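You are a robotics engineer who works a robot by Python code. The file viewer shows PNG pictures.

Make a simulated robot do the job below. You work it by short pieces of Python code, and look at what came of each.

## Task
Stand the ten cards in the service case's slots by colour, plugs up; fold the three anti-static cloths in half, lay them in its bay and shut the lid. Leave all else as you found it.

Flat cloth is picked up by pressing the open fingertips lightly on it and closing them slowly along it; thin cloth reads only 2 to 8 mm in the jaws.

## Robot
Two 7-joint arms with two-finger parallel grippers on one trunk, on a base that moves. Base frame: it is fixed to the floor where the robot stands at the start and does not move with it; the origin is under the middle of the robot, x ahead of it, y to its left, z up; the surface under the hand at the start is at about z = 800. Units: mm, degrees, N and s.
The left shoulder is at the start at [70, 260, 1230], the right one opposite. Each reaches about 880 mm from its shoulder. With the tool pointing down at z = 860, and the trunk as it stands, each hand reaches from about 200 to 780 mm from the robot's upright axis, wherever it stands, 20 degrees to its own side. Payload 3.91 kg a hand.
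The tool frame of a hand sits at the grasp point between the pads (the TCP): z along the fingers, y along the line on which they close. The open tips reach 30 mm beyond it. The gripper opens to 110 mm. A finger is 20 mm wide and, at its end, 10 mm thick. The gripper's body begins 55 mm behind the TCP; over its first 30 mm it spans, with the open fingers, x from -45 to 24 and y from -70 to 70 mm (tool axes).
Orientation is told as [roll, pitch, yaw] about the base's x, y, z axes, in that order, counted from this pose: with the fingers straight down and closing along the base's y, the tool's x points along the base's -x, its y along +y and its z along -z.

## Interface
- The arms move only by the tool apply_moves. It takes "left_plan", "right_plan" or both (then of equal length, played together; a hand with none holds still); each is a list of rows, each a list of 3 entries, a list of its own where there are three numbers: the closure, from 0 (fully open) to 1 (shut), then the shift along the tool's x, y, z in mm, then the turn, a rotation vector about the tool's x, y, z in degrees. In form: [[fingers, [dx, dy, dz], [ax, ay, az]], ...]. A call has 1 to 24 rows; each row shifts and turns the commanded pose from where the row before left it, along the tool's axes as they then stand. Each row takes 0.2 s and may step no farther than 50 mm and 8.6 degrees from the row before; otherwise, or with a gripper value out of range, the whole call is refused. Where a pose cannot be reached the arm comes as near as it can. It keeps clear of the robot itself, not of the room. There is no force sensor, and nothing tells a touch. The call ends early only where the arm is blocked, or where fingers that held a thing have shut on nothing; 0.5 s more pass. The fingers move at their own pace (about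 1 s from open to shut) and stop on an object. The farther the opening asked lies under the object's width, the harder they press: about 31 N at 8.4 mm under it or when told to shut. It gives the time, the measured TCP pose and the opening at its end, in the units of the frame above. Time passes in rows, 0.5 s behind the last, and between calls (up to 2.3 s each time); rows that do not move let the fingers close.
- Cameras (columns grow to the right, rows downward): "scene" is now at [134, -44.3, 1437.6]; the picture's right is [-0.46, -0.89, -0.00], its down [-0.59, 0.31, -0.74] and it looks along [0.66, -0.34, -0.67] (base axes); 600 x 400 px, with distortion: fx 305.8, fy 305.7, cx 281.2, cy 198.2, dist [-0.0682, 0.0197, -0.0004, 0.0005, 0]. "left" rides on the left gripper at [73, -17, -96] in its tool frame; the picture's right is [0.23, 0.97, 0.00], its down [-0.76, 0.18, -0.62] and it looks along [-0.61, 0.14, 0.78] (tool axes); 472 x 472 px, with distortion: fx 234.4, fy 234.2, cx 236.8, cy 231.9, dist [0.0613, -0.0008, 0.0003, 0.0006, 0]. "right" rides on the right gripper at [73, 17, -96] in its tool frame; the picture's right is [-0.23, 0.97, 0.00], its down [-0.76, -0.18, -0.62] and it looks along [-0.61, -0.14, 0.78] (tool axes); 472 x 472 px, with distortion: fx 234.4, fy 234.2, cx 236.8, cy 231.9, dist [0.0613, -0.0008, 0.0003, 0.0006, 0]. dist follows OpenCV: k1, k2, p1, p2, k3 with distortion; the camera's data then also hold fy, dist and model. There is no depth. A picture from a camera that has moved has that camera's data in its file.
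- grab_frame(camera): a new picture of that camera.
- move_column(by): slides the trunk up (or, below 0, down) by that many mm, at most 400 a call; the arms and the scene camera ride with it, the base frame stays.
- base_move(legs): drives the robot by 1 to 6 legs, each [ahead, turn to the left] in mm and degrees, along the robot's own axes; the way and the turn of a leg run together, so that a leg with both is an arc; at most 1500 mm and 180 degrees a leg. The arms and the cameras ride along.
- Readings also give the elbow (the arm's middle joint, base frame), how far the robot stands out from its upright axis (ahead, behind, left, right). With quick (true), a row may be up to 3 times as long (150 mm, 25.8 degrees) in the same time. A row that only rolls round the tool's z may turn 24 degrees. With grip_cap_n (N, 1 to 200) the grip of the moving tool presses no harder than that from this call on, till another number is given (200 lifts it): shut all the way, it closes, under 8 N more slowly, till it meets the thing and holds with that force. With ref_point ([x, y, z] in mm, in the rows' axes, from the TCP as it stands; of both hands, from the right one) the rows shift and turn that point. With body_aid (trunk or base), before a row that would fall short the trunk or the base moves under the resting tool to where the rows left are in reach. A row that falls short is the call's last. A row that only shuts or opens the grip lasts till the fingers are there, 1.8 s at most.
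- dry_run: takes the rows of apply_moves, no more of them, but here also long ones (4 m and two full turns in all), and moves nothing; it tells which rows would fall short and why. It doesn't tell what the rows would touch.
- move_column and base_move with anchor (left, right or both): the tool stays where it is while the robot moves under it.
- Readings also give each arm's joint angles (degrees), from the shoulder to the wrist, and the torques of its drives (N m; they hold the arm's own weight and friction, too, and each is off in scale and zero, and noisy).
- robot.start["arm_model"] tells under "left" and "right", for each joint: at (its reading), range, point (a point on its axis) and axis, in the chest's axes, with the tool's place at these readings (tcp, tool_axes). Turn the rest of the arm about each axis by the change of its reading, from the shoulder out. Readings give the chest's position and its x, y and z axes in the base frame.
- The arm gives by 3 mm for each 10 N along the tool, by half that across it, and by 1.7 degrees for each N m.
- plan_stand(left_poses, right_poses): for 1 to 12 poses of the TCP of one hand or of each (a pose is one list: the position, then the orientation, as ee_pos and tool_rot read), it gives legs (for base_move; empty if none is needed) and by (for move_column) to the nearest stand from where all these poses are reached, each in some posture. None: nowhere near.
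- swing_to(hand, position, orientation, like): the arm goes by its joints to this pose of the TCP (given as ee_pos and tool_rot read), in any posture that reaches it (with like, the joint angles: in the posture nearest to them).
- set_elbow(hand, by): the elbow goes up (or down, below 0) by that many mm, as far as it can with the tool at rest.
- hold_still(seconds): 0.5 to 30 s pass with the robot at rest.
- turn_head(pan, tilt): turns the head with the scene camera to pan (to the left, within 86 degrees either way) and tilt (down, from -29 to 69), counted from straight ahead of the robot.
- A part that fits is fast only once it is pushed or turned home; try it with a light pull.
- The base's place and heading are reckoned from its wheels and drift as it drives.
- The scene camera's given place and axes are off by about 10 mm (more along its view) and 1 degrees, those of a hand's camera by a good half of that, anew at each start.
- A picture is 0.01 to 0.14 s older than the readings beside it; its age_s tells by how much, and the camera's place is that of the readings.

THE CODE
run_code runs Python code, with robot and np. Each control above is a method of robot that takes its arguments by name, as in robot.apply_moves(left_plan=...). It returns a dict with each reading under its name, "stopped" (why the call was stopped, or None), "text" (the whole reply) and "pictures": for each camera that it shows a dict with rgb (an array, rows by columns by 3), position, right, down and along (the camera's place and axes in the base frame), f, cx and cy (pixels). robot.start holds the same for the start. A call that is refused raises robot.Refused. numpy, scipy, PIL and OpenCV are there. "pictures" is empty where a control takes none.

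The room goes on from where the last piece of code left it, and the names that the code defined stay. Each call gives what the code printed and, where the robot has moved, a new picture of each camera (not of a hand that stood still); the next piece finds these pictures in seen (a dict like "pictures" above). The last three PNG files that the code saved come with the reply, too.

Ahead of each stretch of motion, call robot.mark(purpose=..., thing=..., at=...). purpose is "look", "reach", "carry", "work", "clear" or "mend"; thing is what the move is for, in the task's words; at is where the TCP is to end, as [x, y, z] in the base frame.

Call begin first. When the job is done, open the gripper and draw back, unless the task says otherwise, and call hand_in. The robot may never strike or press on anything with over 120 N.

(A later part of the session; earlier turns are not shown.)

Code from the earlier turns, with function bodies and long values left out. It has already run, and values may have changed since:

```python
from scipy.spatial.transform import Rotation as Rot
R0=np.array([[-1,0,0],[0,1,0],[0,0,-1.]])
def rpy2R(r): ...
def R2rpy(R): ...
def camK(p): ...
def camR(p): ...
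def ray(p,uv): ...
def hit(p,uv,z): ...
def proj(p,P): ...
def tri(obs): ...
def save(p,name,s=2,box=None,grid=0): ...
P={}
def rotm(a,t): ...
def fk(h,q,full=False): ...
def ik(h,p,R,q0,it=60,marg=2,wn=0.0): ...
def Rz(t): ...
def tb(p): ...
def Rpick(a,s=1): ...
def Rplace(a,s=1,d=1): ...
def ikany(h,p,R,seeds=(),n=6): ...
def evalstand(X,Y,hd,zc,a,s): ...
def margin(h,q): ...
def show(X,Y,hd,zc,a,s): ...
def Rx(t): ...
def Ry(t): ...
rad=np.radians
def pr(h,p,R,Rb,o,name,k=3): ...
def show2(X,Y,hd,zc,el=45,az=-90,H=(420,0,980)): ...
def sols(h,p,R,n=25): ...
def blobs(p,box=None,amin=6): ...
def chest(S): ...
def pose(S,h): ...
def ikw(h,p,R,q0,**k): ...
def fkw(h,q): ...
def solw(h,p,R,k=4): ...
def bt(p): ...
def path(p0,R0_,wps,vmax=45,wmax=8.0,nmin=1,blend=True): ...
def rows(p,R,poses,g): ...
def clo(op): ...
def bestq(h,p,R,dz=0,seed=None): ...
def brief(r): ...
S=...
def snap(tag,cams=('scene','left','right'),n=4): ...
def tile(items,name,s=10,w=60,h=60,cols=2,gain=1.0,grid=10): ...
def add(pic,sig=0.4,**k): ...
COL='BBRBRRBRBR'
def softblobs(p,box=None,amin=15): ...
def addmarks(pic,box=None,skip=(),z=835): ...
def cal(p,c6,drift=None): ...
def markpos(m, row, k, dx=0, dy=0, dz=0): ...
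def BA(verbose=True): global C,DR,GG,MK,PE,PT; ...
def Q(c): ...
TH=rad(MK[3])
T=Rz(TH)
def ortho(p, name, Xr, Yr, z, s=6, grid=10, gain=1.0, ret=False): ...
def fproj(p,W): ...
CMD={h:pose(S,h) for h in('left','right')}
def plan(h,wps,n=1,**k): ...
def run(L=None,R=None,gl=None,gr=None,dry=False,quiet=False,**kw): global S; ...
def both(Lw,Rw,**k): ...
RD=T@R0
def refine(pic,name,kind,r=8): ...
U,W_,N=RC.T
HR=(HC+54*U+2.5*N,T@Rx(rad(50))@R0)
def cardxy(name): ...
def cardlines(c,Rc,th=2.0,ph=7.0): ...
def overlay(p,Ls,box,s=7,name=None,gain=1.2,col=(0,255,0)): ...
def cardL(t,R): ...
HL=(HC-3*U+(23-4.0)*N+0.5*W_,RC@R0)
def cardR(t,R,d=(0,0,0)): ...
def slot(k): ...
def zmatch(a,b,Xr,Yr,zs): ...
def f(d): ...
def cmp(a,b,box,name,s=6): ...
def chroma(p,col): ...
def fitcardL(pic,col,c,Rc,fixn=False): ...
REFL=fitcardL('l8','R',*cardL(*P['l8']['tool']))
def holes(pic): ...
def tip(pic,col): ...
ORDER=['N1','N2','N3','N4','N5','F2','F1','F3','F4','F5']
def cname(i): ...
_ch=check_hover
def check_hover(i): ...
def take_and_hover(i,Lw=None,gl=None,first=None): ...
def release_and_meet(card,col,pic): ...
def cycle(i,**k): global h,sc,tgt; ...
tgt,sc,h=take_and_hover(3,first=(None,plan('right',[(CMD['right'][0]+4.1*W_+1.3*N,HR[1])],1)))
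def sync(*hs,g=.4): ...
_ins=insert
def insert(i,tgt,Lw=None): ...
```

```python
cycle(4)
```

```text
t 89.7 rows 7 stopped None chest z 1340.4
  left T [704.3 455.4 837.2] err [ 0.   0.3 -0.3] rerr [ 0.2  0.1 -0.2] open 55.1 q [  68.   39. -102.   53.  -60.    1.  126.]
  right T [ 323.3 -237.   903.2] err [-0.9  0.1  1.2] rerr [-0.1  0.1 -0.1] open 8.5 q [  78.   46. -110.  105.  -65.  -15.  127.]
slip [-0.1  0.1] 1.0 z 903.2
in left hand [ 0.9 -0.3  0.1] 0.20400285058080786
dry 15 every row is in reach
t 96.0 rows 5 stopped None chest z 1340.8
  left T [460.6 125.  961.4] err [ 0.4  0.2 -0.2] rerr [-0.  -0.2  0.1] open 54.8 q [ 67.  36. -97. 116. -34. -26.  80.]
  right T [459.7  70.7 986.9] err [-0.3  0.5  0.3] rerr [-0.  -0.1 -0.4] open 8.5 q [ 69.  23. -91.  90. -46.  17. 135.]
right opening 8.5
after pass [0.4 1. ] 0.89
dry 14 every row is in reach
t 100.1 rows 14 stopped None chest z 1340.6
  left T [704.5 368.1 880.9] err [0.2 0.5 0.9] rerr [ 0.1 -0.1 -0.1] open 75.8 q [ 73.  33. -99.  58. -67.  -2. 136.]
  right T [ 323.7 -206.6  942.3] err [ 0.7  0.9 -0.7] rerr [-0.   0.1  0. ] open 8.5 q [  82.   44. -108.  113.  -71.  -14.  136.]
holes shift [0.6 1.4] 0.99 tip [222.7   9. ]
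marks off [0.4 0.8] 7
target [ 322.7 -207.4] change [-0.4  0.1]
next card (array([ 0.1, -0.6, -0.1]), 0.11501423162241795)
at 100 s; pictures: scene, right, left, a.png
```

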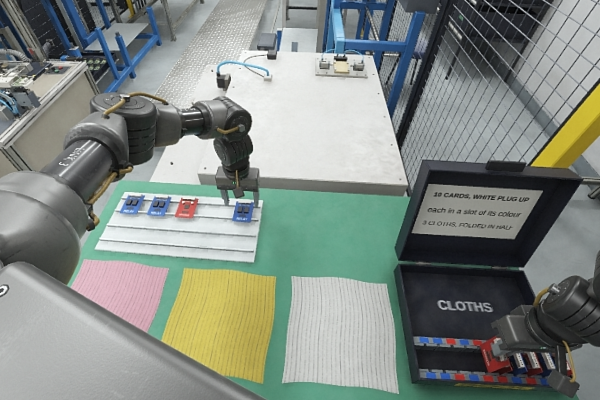

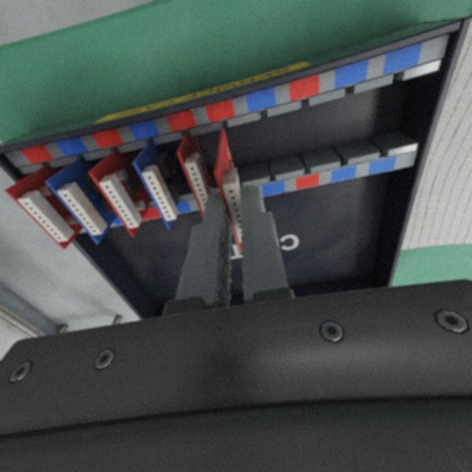

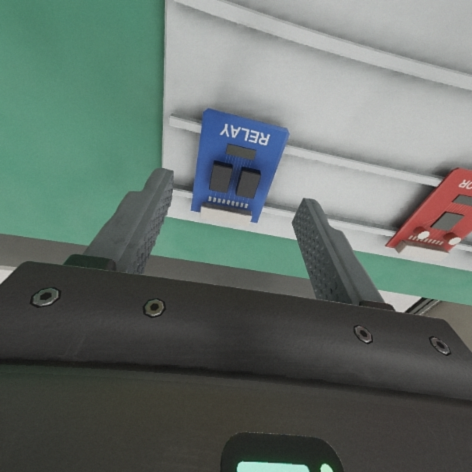

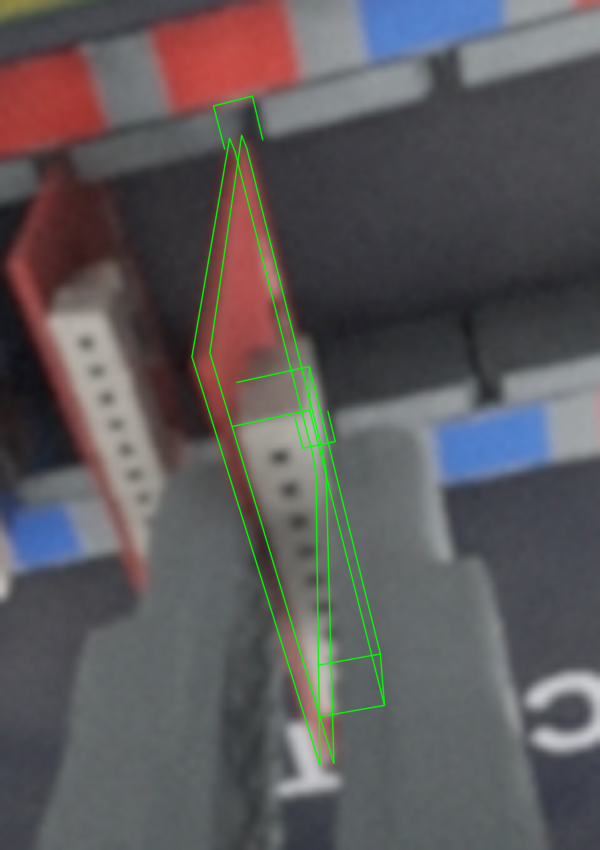

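```python
cycle(5)
```

```text
t 102.3 rows 7 stopped None chest z 1340.6
  left T [703.6 366.6 837.3] err [-0.  -0.3 -0.2] rerr [0.1 0.1 0. ] open 54.8 q [  69.   30. -100.   49.  -63.   -1.  132.]
  right T [ 322.4 -206.5  903.4] err [-0.3  0.7  1.4] rerr [ 0.  -0.1  0. ] open 8.5 q [  77.   43. -108.  108.  -67.  -17.  132.]
slip [0. 0.] 0.99 z 903.4
in left hand [ 1.3 -0.3  0.1] 0.1086082800656541
dry 15 every row is in reach
t 109.2 rows 5 stopped None chest z 1340.6
  left T [459.6 125.8 960.6] err [-0.6  0.6 -0.8] rerr [ 0.1  0.1 -0.1] open 54.8 q [  68.   35. -100.  116.  -33.  -26.   80.]
  right T [459.9  70.  986.8] err [-0.1 -0.2  0.2] rerr [0.5 0.  0.2] open 8.5 q [ 69.  23. -90.  90. -46.  18. 134.]
right opening 8.5
after pass [ 0.1 -1.6] 0.9
dry 14 every row is in reach
t 113.3 rows 14 stopped None chest z 1341.0
  left T [703.1 544.4 880.1] err [-1.2  0.8  0.1] rerr [-0.1  0.3  0.2] open 75.8 q [  72.   51. -103.   59.  -62.    4.  121.]
  right T [ 323.8 -177.4  942.8] err [-0.8  0.1 -0.2] rerr [ 0.1 -0.1 -0.2] open 8.5 q [  81.   41. -106.  115.  -72.  -16.  142.]
holes shift [ 0.2 -1.2] 0.99 tip [222.  10.]
marks off [0.5 0.7] 7
target [ 325.5 -176.3] change [0.9 1.2]
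next card (array([ 1.2, -0.6, -0.4]), 0.10707751036645917)
at 113 s; pictures: scene, right, left, a.png
```

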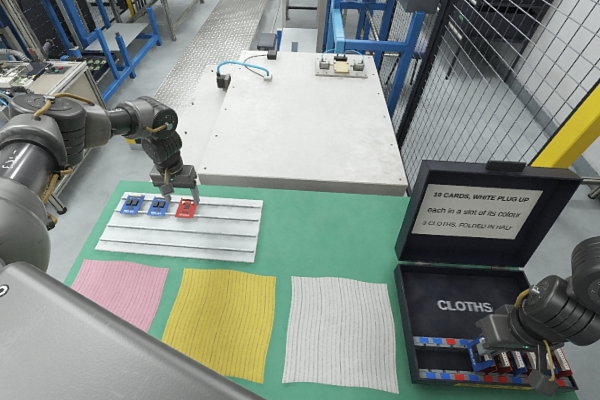

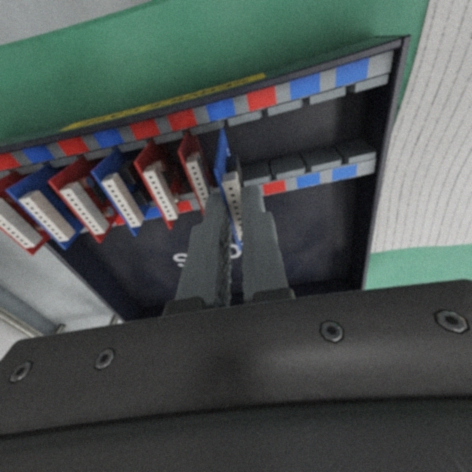

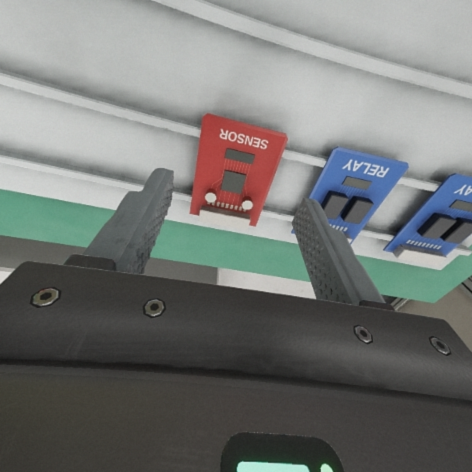

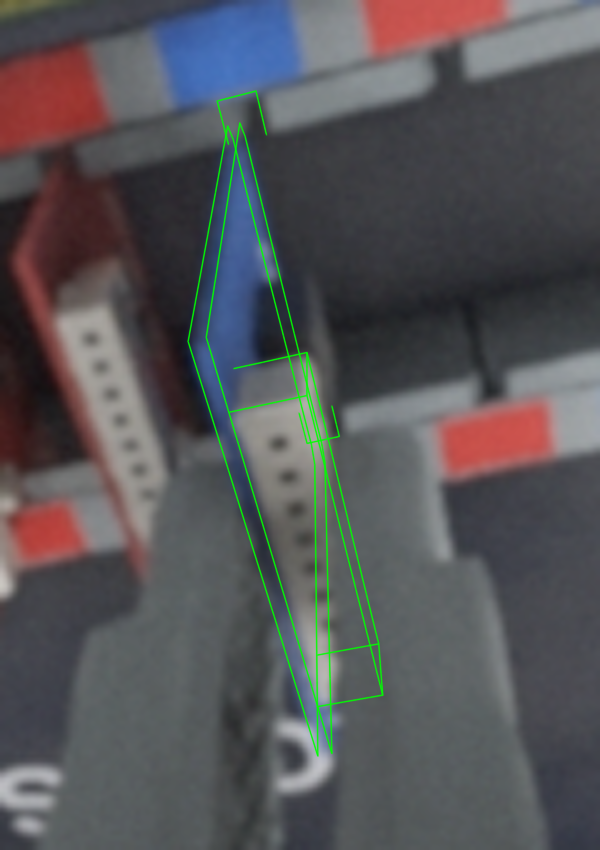

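```python
cycle(6)
```

```text
t 115.5 rows 7 stopped None chest z 1341.0
  left T [704.8 543.1 837.2] err [ 0.1  0.2 -0.3] rerr [ 0.  -0.2  0.1] open 54.8 q [  68.   46. -103.   50.  -57.    6.  118.]
  right T [ 323.4 -176.   904.3] err [-2.1  0.5  2.3] rerr [ 0.   0.3 -0.2] open 8.5 q [  77.   39. -108.  110.  -68.  -18.  138.]
slip [0.  0.1] 0.99 z 904.3
in left hand [ 1.4 -0.3 -0.2] 0.17653181016588265
dry 15 every row is in reach
t 122.3 rows 5 stopped None chest z 1339.9
  left T [459.5 125.5 961.5] err [-0.7  0.1  0.1] rerr [0.3 0.2 0.1] open 54.8 q [  70.   35. -101.  117.  -32.  -26.   81.]
  right T [460.2  70.5 986.9] err [0.2 0.2 0.3] rerr [ 0.2 -0.  -0.1] open 8.5 q [ 69.  23. -90.  90. -47.  17. 134.]
right opening 8.5
after pass [-0.4 -1.1] 0.88
dry 14 every row is in reach
t 126.2 rows 14 stopped None chest z 1341.5
  left T [705.  631.3 880.4] err [ 0.7 -0.3  0.4] rerr [-0.1 -0.1  0.1] open 75.8 q [  73.   54. -108.   50.  -58.   12.  111.]
  right T [ 324.8 -147.7  943.6] err [ 0.5 -0.1  0.6] rerr [ 0.1 -0.1  0.1] open 8.5 q [  83.   36. -111.  117.  -70.  -16.  149.]
holes shift [ 0.  -0.9] 0.99 tip [222.9   9.5]
marks off [0.3 0.9] 7
target [ 324.  -146.7] change [-0.3  0.9]
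next card (array([ 1.5, -0.6,  0. ]), 0.10694259612704123)
at 126 s; pictures: scene, right, left, a.png
```

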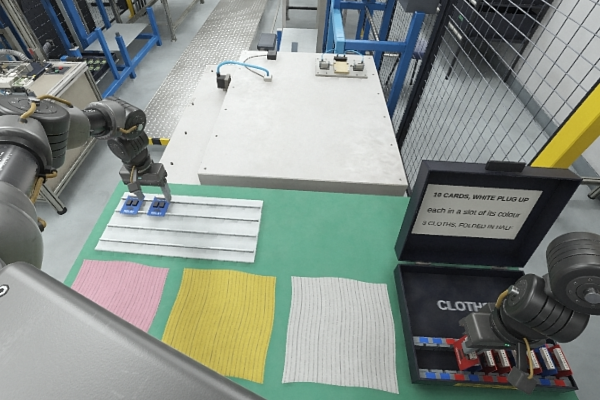

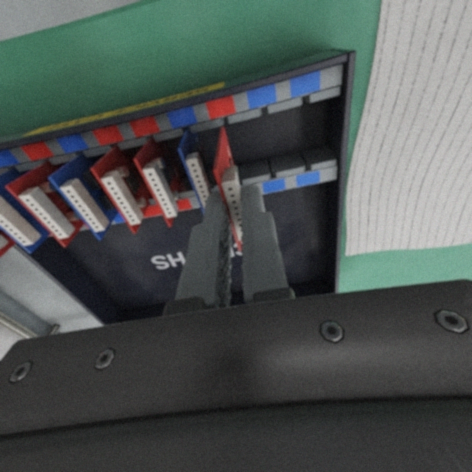

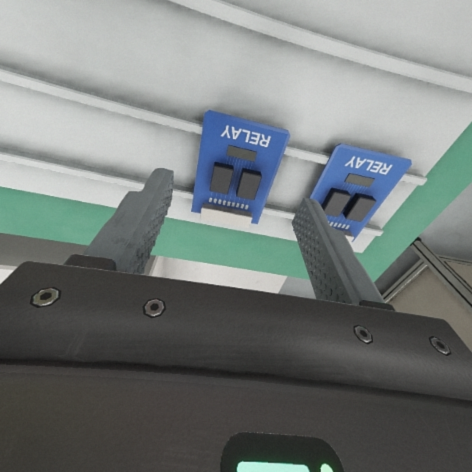

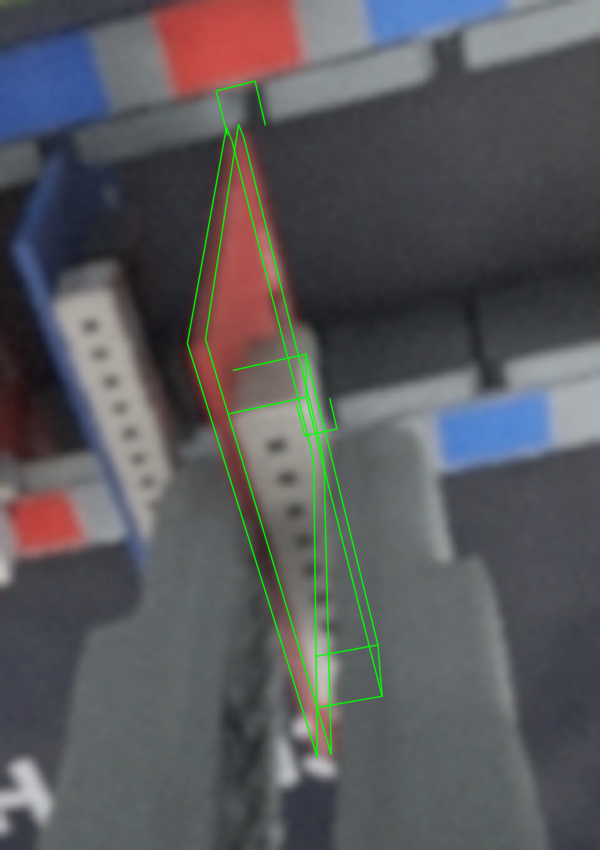

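```python
cycle(7)
```

```text
t 127.7 rows 7 stopped None chest z 1341.6
  left T [705.3 631.6 837. ] err [ 0.3  0.5 -0.5] rerr [ 0. -0.  0.] open 54.8 q [  67.   49. -109.   40.  -54.   16.  109.]
  right T [ 323.7 -146.4  903.6] err [-0.3  0.4  1.6] rerr [ 0.1 -0.1  0.1] open 8.5 q [  78.   35. -112.  112.  -67.  -20.  144.]
slip [0.  0.1] 0.99 z 903.6
in left hand [ 0.8 -0.6  0.7] 0.20129677333693985
dry 15 every row is in reach
t 133.6 rows 5 stopped None chest z 1340.4
  left T [460.5 124.6 960.9] err [ 0.3  0.1 -0.5] rerr [ 0.1  0.2 -0.1] open 54.8 q [  69.   35. -101.  116.  -32.  -25.   80.]
  right T [460.5  70.3 986.6] err [ 0.5  0.1 -0. ] rerr [-0.3 -0.1  0.2] open 8.5 q [ 71.  23. -93.  90. -45.  18. 136.]
right opening 8.5
after pass [ 0.  -0.4] 0.88
dry 16 every row is in reach
t 138.3 rows 16 stopped None chest z 1341.4
  left T [704.1 719.8 881.1] err [-0.2  0.2  1.1] rerr [-0.1 -0.1 -0.2] open 75.8 q [  70.   52. -116.   28.  -56.   28.   99.]
  right T [ 323.2 -117.5  943.4] err [-0.7  0.1  0.4] rerr [-0.2  0.  -0.2] open 8.5 q [  83.   32. -111.  119.  -71.  -17.  155.]
holes shift [0.4 0.1] 0.99 tip [223.2   9.9]
marks off [0.7 1.2] 5
target [ 324.8 -116.9] change [0.9 0.7]
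next card (array([ 2.2, -0.6, -0.1]), 0.19897842358250328)
at 138 s; pictures: scene, right, left, a.png
```

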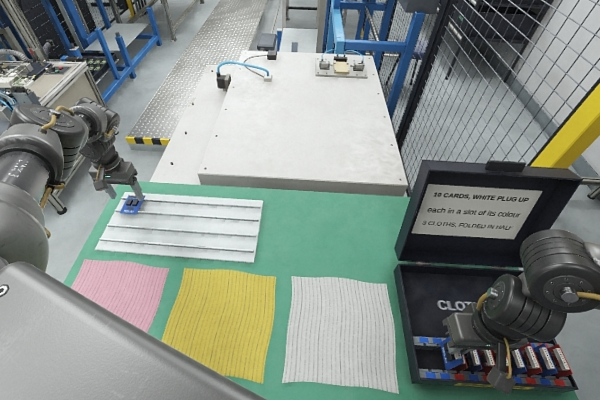

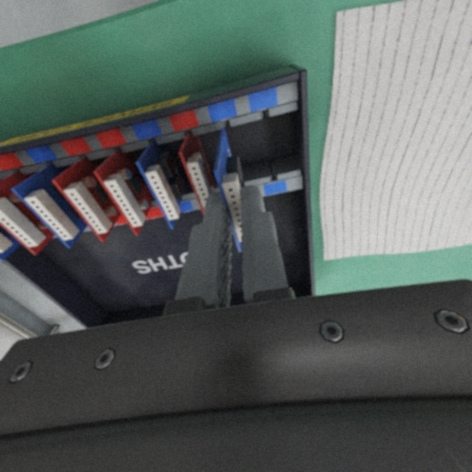

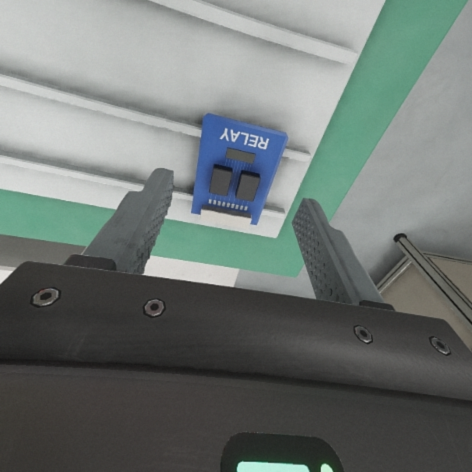

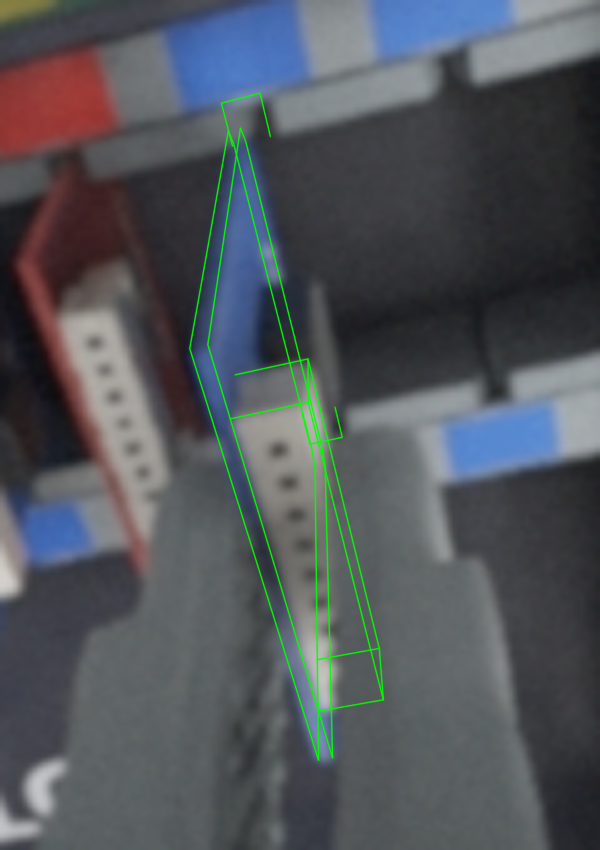

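```python
print(run(plan('left',[(bt([705.7,719,837.5]),RD)],4),None,dry=True))
ortho(Q('s4'),'a.png',(200,620),(-430,800),801,1.1,50,1.2)
ortho(Q('s10'),'b.png',(220,560),(-90,530),801,2,20,1.0)
print('robot',tb([*S['robot x, y, heading'][:2],0]),S['robot x, y, heading'][2]-np.degrees(TH))
print('lid pts')
print('base back-left',[tb(x) if i==0 else x for i,x in enumerate(tri([(Q('s0'),(230.0,276.0)),(Q('s1'),(426.5,252)),(Q('s2'),(192.5,167)),(Q('r0'),(418.5,104)),(Q('l0'),(130,50))]))])
print('base back-right',tb(tri([(Q('s0'),(353.0,237.5)),(Q('s2'),(311,111)),(Q('r0'),(254.5,127))])[0]))
for n,o in dict(TL=[('s0',(220.8,181)),('s2',(159.5,64)),('r0',(447.5,203))],TR=[('s0',(333.5,155.5)),('s2',(281,20.5)),('r0',(279.5,218))],BL=[('s0',(232,238.5)),('s2',(186.5,127.5)),('r0',(406,148)),('l0',(86,100))],BR=[('s0',(334,210.5)),('s2',(288.5,85)),('r0',(270,163))],lidTR=[('s0',(353.5,134)),('r0',(267,231))]).items():
    X,e=tri([(Q(a),b) for a,b in o]);print(n,tb(X),e)
save(P['s4'],'c.png',5,(385,145,595,290),10)
```

```text
dry 4 every row is in reach
every row is in reach
robot [ 18.4 226.5   0. ] -20.67236738967844
lid pts
base back-left [array([545.5, -63.7, 841.2]), [array([-0.4,  0.1]), array([0.1, 2. ]), array([-0.8, -1.4]), array([-0.3,  0.7]), array([ 0.8, -0.6])]]
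base back-right [ 544.  -390.2  843. ]
TL [ 647.6  -91.8 1037.9] [array([-0.3,  0.2]), array([-0.3, -0.9]), array([-0.7, -0.8])]
TR [ 648.4 -363.4 1036.6] [array([-0.3,  0.3]), array([-0.1, -0.8]), array([-0.4, -0.5])]
BL [606.9 -92.5 896.3] [array([ 0.5, -0.3]), array([ 0.2, -0.7]), array([ 0.1, -0.4]), array([2.4, 0.2])]
BR [ 608.  -362.5  891.1] [array([-0.2,  0.4]), array([ 0.3, -0.3]), array([0.1, 0.1])]
lidTR [ 622.5 -391.5 1103.8] [array([0.1, 0.1]), array([0.1, 0.1])]
at 138 s; pictures: scene, a.png, b.png, c.png
```

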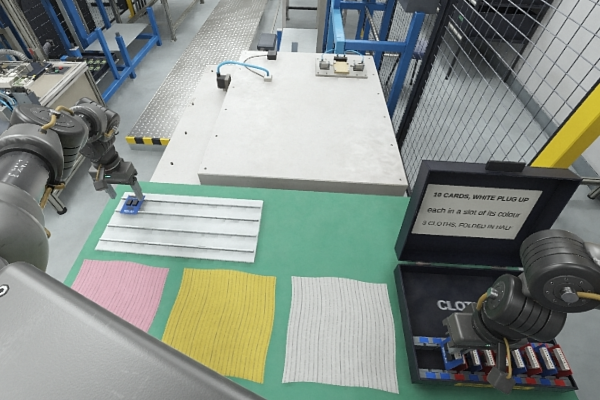

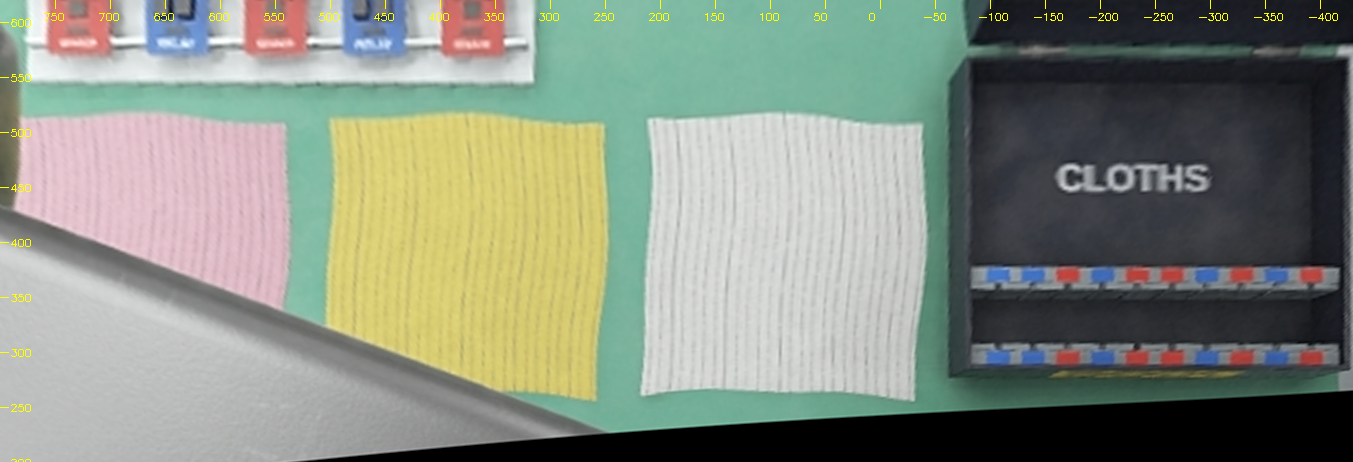

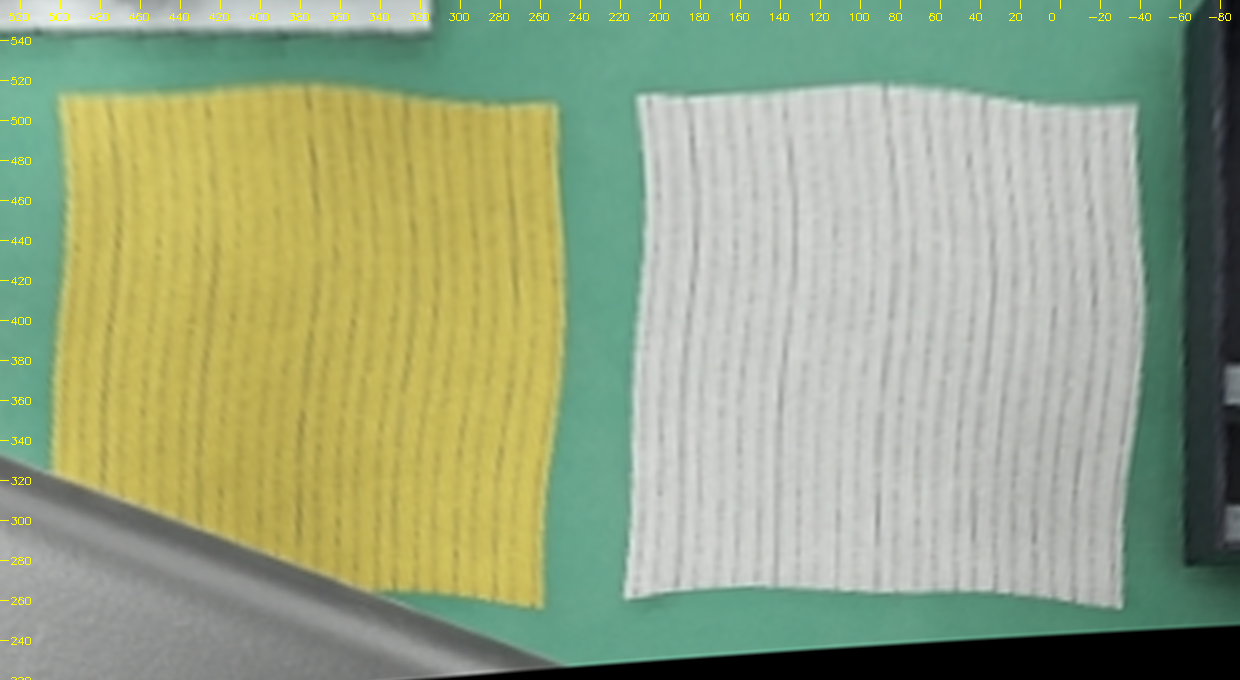

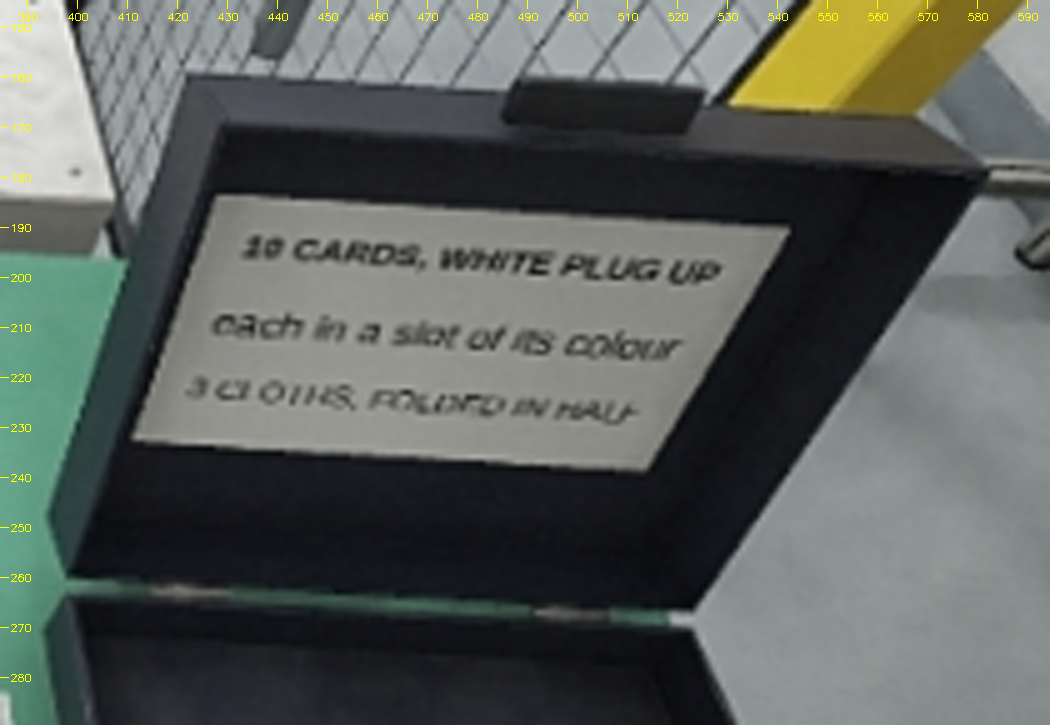

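```python
def chestat(hd,zc): return np.r_[np.array(S['chest position'])[:2],zc],T@Rz(rad(hd))
def bq(h,p,R,hd,zc,seeds=None):
    o,Rb=chestat(hd,zc);best=(np.zeros(7),-999)
    for q0 in seeds or [[70,40,j3,95,-55,-10,60] for j3 in(-75,-100,-125)]:
        q,e=ik(h,Rb.T@(p-o),Rb.T@R,np.array(q0,float),50,1,wn=6)
        m=margin(h,q) if e<0.5 else -e
        if m>best[1]:best=(q,m)
    return best
RLc=T@Rz(rad(-90))@R0;RRc=T@Rz(rad(90))@R0
def pair(X,Y,z,hd,zc,hw=98):
    a=bq('left',bt([X,Y+hw,z]),RLc,hd,zc);b=bq('right',bt([X,Y-hw,z]),RRc,hd,zc);return a,b
for zc in(1340,1290):
  for hd in(-30,-21,-10,0,10,20,30):
    out=[]
    for n,c in(('bayBackHi',(520,-226,965)),('bayBackLo',(510,-226,850)),('bayFrontLo',(400,-226,850)),('bayFrontHi',(390,-226,1010)),('W',(388,86,831)),('Whi',(420,86,1000)),('Y',(388,376,831)),('Yhi',(420,376,980)),('P',(388,666,831)),('Phi',(400,666,980))):
        a,b=pair(*c,hd,zc);out.append(f'{n} {int(a[1])}/{int(b[1])}')
    print(zc,hd,' | '.join(out))
```

```text
1340 -30 bayBackHi -11/-6 | bayBackLo -26/-35 | bayFrontLo -23/25 | bayFrontHi 1/15 | W 15/19 | Whi 13/15 | Y 17/-71 | Yhi -12/-65 | P 35/-547 | Phi 26/-449
1340 -21 bayBackHi -62/17 | bayBackLo -73/13 | bayFrontLo -119/27 | bayFrontHi -38/14 | W 15/19 | Whi 14/15 | Y 21/-19 | Yhi 1/-31 | P 45/-316 | Phi 30/-405
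1340 -10 bayBackHi -128/18 | bayBackLo -135/28 | bayFrontLo -145/29 | bayFrontHi -356/12 | W 15/20 | Whi 14/15 | Y 25/4 | Yhi 9/2 | P 45/-391 | Phi 17/-467
1340 0 bayBackHi -191/17 | bayBackLo -194/30 | bayFrontLo -200/34 | bayFrontHi -311/8 | W 14/22 | Whi 14/14 | Y 22/12 | Yhi 14/12 | P 37/-178 | Phi 14/-339
1340 10 bayBackHi -258/17 | bayBackLo -251/35 | bayFrontLo -453/41 | bayFrontHi -189/13 | W 5/24 | Whi 4/7 | Y 21/14 | Yhi 15/14 | P 32/-320 | Phi 15/-120
1340 20 bayBackHi -401/21 | bayBackLo -406/43 | bayFrontLo -381/46 | bayFrontHi -236/28 | W -10/21 | Whi -22/-1 | Y 20/15 | Yhi 16/14 | P 29/-118 | Phi 16/-175
1340 30 bayBackHi -523/39 | bayBackLo -570/47 | bayFrontLo -389/34 | bayFrontHi -279/21 | W -57/17 | Whi -61/-23 | Y 19/15 | Yhi 15/14 | P 27/1 | Phi 17/3
1290 -30 bayBackHi -21/1 | bayBackLo -18/-16 | bayFrontLo -6/22 | bayFrontHi 1/13 | W 14/17 | Whi 8/15 | Y 8/-51 | Yhi -34/-68 | P 32/-402 | Phi 19/-265
1290 -21 bayBackHi -59/14 | bayBackLo -67/22 | bayFrontLo -87/23 | bayFrontHi -36/11 | W 14/17 | Whi 15/15 | Y 12/-22 | Yhi -15/-31 | P 38/-313 | Phi 24/-231
1290 -10 bayBackHi -126/14 | bayBackLo -132/23 | bayFrontLo -146/24 | bayFrontHi -89/7 | W 13/17 | Whi 15/14 | Y 18/3 | Yhi 4/3 | P 37/-298 | Phi 7/-180
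1290 0 bayBackHi -190/12 | bayBackLo -194/25 | bayFrontLo -278/27 | bayFrontHi -140/1 | W 13/18 | Whi 14/12 | Y 18/12 | Yhi 13/13 | P 30/-375 | Phi 5/-130
1290 10 bayBackHi -349/8 | bayBackLo -254/28 | bayFrontLo -451/33 | bayFrontHi -191/3 | W 5/18 | Whi 4/3 | Y 18/13 | Yhi 15/14 | P 26/-147 | Phi 10/-80
1290 20 bayBackHi -468/11 | bayBackLo -521/34 | bayFrontLo -348/40 | bayFrontHi -238/19 | W -14/12 | Whi -21/-18 | Y 17/14 | Yhi 15/15 | P 24/-147 | Phi 13/-33
1290 30 bayBackHi -461/28 | bayBackLo -479/47 | bayFrontLo -367/32 | bayFrontHi -277/15 | W -46/8 | Whi -62/-42 | Y 17/14 | Yhi 15/12 | P 23/0 | Phi 14/4
at 138 s; pictures: none, as the robot has not moved
```

```python
cycle(8,Lw=[(bt([392,184.5,905]),RLc)],gl=[76]*5+[50])
```

```text
t 139.9 rows 7 stopped None chest z 1341.5
  left T [705.4 719.3 837. ] err [-0.3  0.3 -0.5] rerr [-0.2 -0.   0.2] open 55.1 q [  62.   44. -130.   15.  -40.   45.  112.]
  right T [ 323.4 -116.6  903.4] err [-1.3  0.3  1.4] rerr [-0.   0.3  0. ] open 8.5 q [  78.   31. -112.  114.  -68.  -20.  150.]
slip [0. 0.] 0.99 z 903.4
in left hand [ 0.8 -0.4  0.6] 0.20816829215694901
dry 17 every row is in reach
t 146.3 rows 5 stopped None chest z 1340.2
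  left T [460.5 124.5 961.2] err [ 0.3 -0.  -0.2] rerr [-0.   0.2 -0. ] open 54.8 q [ 61.  36. -89. 116. -41. -27.  78.]
  right T [460.1  70.4 986.2] err [ 0.1  0.2 -0.4] rerr [0.2 0.  0.1] open 8.5 q [ 70.  23. -92.  90. -45.  18. 135.]
right opening 8.5
after pass [0.1 1.1] 0.88
dry 9 every row is in reach
t 149.2 rows 9 stopped None chest z 1341.5
  left T [392.4 184.8 906. ] err [0.4 0.3 1. ] rerr [ 0.1 -0.2  0.2] open 50.0 q [  78.   10. -113.  114.  -72.  -21.  124.]
  right T [323.  -87.  944.1] err [0.1 0.6 1.1] rerr [-0.  -0.2 -0.2] open 8.5 q [  83.   27. -112.  121.  -71.  -18.  161.]
holes shift [0.5 1.5] 0.98 tip [222.4   9.9]
marks off [1.1 1.3] 3
target [323.7 -86.6] change [0.8 1. ]
at 149 s; pictures: scene, right, left, a.png
```

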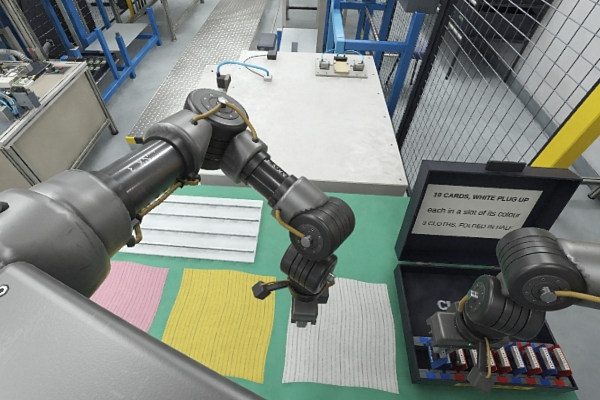

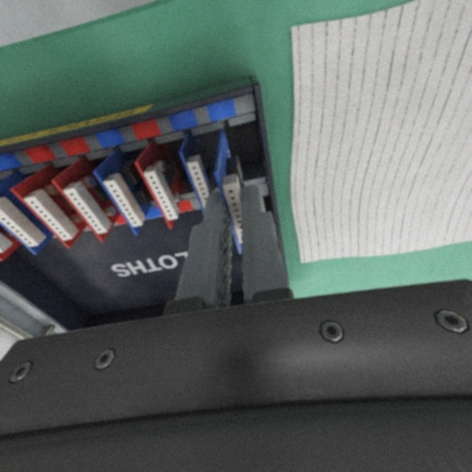

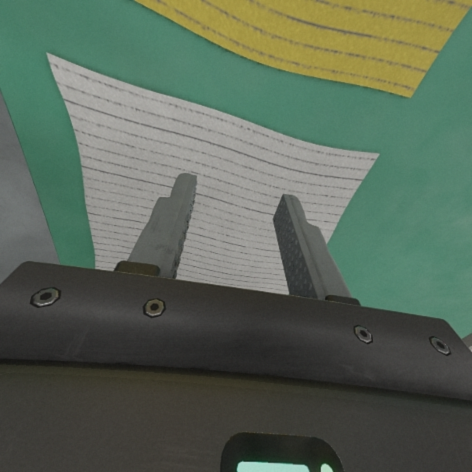

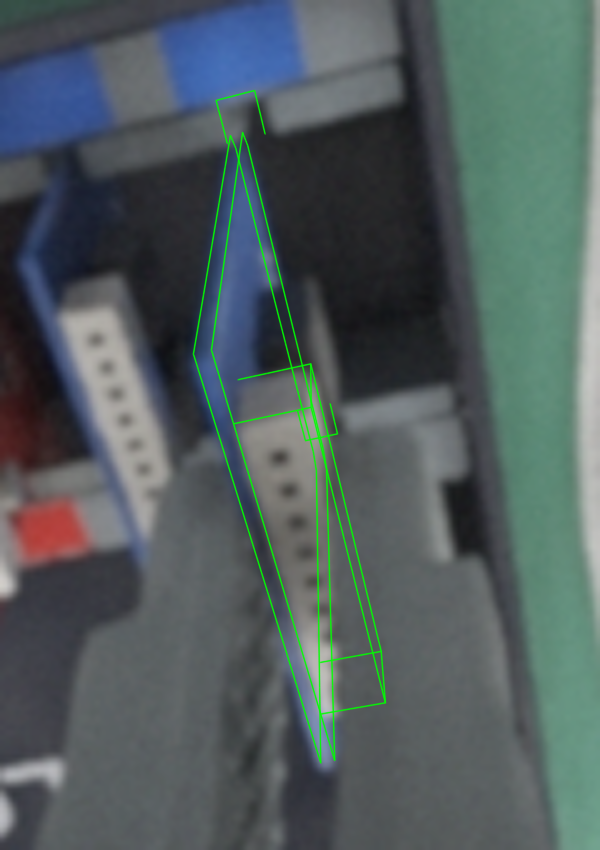

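```python
insert(9,tgt)
robot.mark(purpose='clear',thing='tenth card (blue)',at=list(CMD['right'][0]))
run(None,None,None,[18],quiet=True);sync()
p=CMD['right'][0]
R=plan('right',[(p+[0,0,28],RD,20),(bt([350,-45,930]),T@Rz(rad(30))@R0),(bt([386,-12,900]),RRc)],wmax=8.2)
gr=[18]*4+[50]
t=run(None,R,None,gr,dry=True);assert 'short' not in t
robot.mark(purpose='reach',thing='white anti-static cloth',at=list(R[-1][0]))
run(None,R,None,gr);snap('w0')
```

```text
t 150.7 rows 6 stopped None chest z 1341.5
  right T [322.8 -86.3 903.2] err [-0.9  0.2  1.2] rerr [ 0.1  0.1 -0.1] open 8.5 q [  78.   26. -113.  115.  -68.  -21.  156.]
slip [0.  0.1] 0.98 z 903.2
dry 14 every row is in reach
t 154.8 rows 14 stopped None chest z 1340.2
  right T [385.6 -12.2 900.1] err [-0.4 -0.2  0.1] rerr [ 0.1 -0.1  0.2] open 50.3 q [  83.   10. -119.  103.  -62.  -13.   70.]
at 155 s; pictures: scene, right
```

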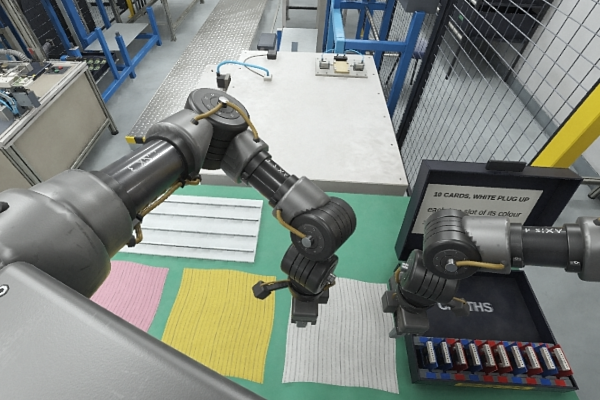

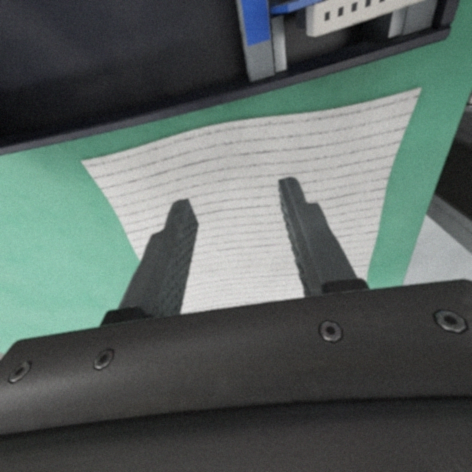

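```python
save(P['sw0'],'c.png',7,(405,320,590,400))
for a,b in(('rw0','rh9'),('rw0','r6')):print(a,b,zmatch(a,b,(250,330),(-45,-10),np.arange(794,812,.5)),zmatch(a,b,(470,520),(-50,-15),np.arange(794,812,.5)))
print(zmatch('lw0','l8',(490,525),(150,220),np.arange(794,812,.5)),zmatch('lw0','l5',(490,525),(235,275),np.arange(794,812,.5)))
print(tri([(Q('rw0'),(421,87.5)),(Q('rh9'),(291.3,25.5))])[0]@T,tri([(Q('rw0'),(81.5,160.5)),(Q('rh9'),(300.5,263))])[0]@T)
print(tri([(Q('lw0'),(379.5,153.5)),(Q('l5'),(137,24))])[0]@T)
ortho(Q('lw0'),'a.png',(240,540),(100,260),802,3.5,20);ortho(Q('rw0'),'b.png',(240,540),(-80,80),802,3.5,20);
```

```text
rw0 rh9 (np.float64(803.0), np.float64(0.98)) (np.float64(807.5), np.float64(0.98))
rw0 r6 (np.float64(800.0), np.float64(0.76)) (np.float64(809.0), np.float64(0.9))
(np.float64(804.5), np.float64(0.25)) (np.float64(799.0), np.float64(0.94))
[256.8 -29.6 801.2] [501.3 -38.1 809.2]
[513.  209.9 798.3]
at 155 s; pictures: c.png, a.png, b.png
```

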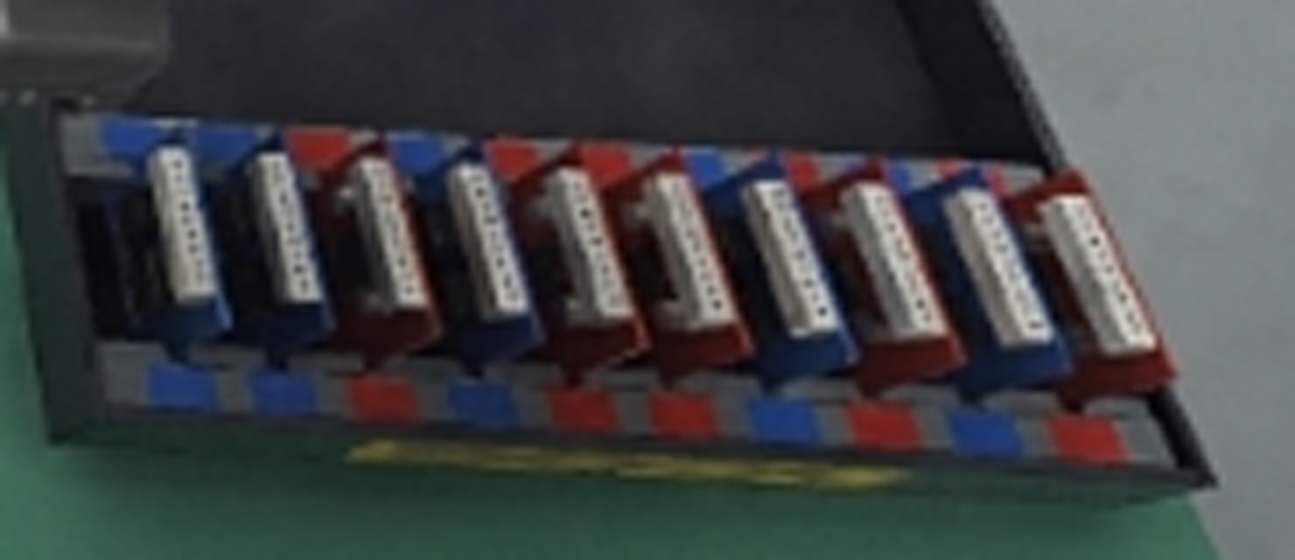

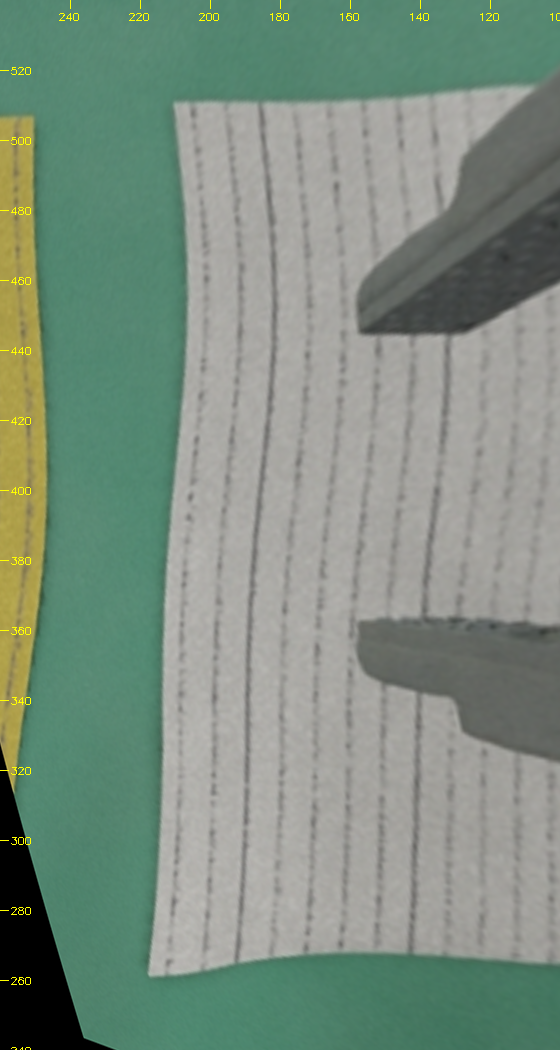

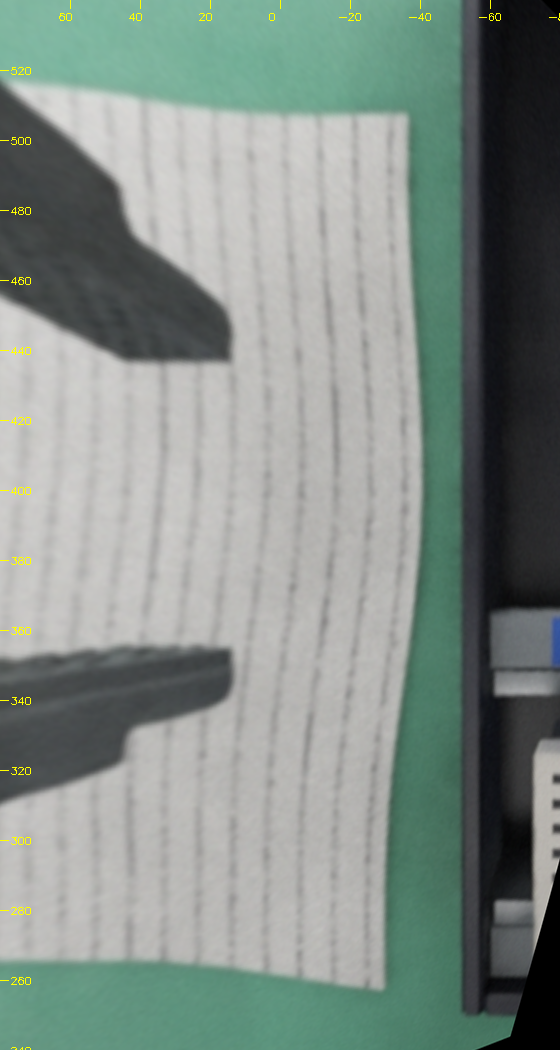

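```python
sync()
L,R=both([(bt([389,184.5,842]),RLc,30),(bt([389,184.5,829.5]),RLc,7)],[(bt([385,-12,842]),RRc,30),(bt([385,-12,829.5]),RRc,7)])
robot.mark(purpose='reach',thing='white anti-static cloth',at=list(R[-1][0]))
run(L,R,46,46);snap('w1');print(S['left_joint torques'],S['right_joint torques'])
```

```text
t 156.0 rows 5 stopped None chest z 1340.5
  left T [388.9 184.6 831.6] err [-0.1  0.1  2.1] rerr [-0.2 -0.2 -0.3] open 45.9 q [  69.   10. -116.  103.  -65.  -27.  112.]
  right T [384.9 -11.7 832.4] err [-0.1  0.3  2.9] rerr [ 0.1 -0.2  0.1] open 46.2 q [  75.    9. -121.   93.  -57.  -17.   63.]
[16.66, -1.9, 6.03, 1.56, 0.02, 0.25, 0.03] [15.3, -1.2, 4.3, 0.07, 0.15, -0.03, 0.12]
at 156 s; pictures: scene, right, left
```

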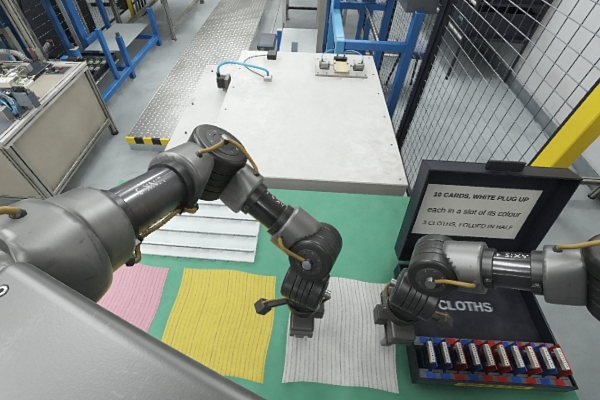

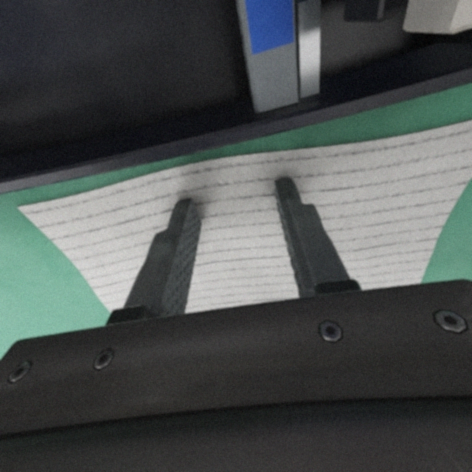

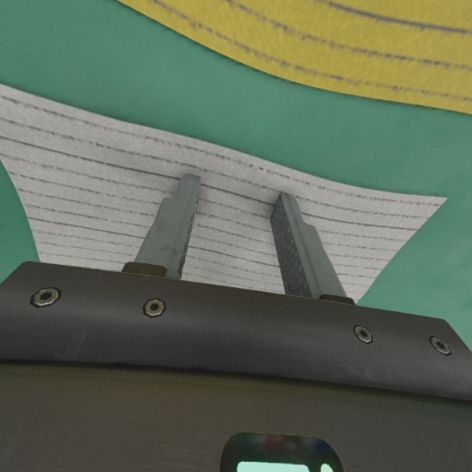

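```python
robot.mark(purpose='work',thing='white anti-static cloth: pinch its middle line',at=list(CMD['right'][0]))
g=[41,36,31,26,21,16,11,0,0]
L=plan('left',[(CMD['left'][0]+[0,0,.3],RLc)],8);R=plan('right',[(CMD['right'][0]+[0,0,1.0],RRc)],8)
run(L,R,g,g);snap('w2')
```

```text
t 164.5 rows 9 stopped None chest z 1340.6
  left T [388.3 183.9 831.5] err [-0.7 -0.6  1.7] rerr [-0.1  0.  -0.2] open 3.0 q [  69.   10. -117.  103.  -64.  -26.  112.]
  right T [384.5 -10.9 832.4] err [-0.5  1.1  1.9] rerr [-0.1 -0.1  0. ] open 3.0 q [  75.    8. -122.   93.  -56.  -16.   64.]
at 165 s; pictures: scene, right, left
```

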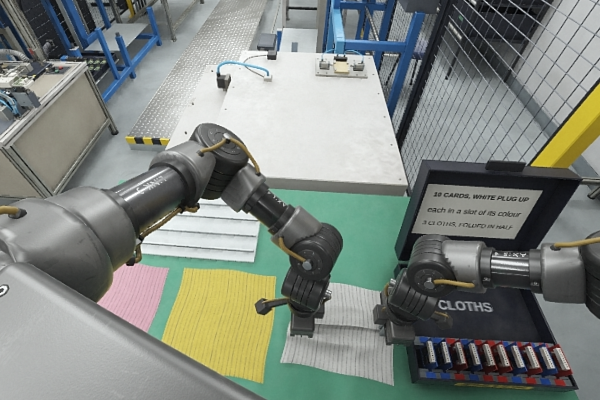

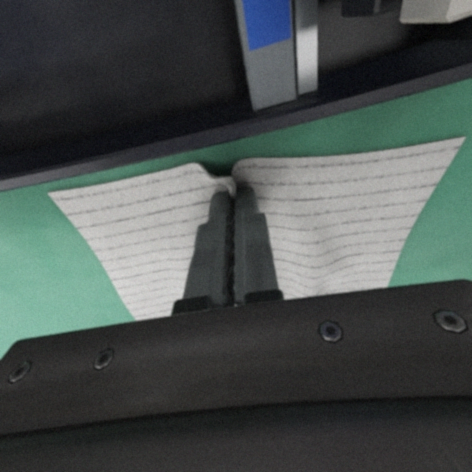

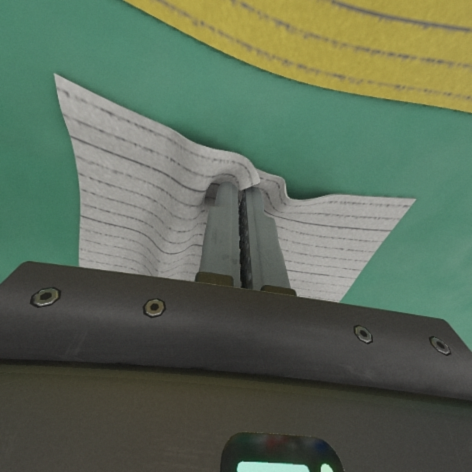

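```python
sync()
L,R=both([(bt([389,184.5,870]),RLc,15),(bt([389,184.5,940]),RLc,25),(bt([420,184.5,1000]),RLc,25)],[(bt([387,-12,870]),RRc,15),(bt([387,-12,940]),RRc,25),(bt([420,-12,1000]),RRc,25)])
t=run(L,R,dry=True);assert 'short' not in t
robot.mark(purpose='work',thing='white anti-static cloth: lift it so that it folds in half',at=list(R[-1][0]))
run(L,R);snap('w3');save(P['sw3'],'a.png',5,(240,230,440,400),10)
```

```text
dry 10 every row is in reach
t 167.0 rows 10 stopped None chest z 1342.7
  left T [420.9 185.2 997.6] err [ 0.9  0.7 -2.4] rerr [-0.2  0.  -0.3] open 2.6 q [  94.   12. -114.  121.  -68.   -9.  127.]
  right T [420.9 -12.3 997.9] err [ 0.9 -0.3 -2.1] rerr [-0.1  0.  -0.1] open 2.6 q [  93.   10. -112.  105.  -69.   -2.   73.]
at 167 s; pictures: scene, right, left, a.png
```

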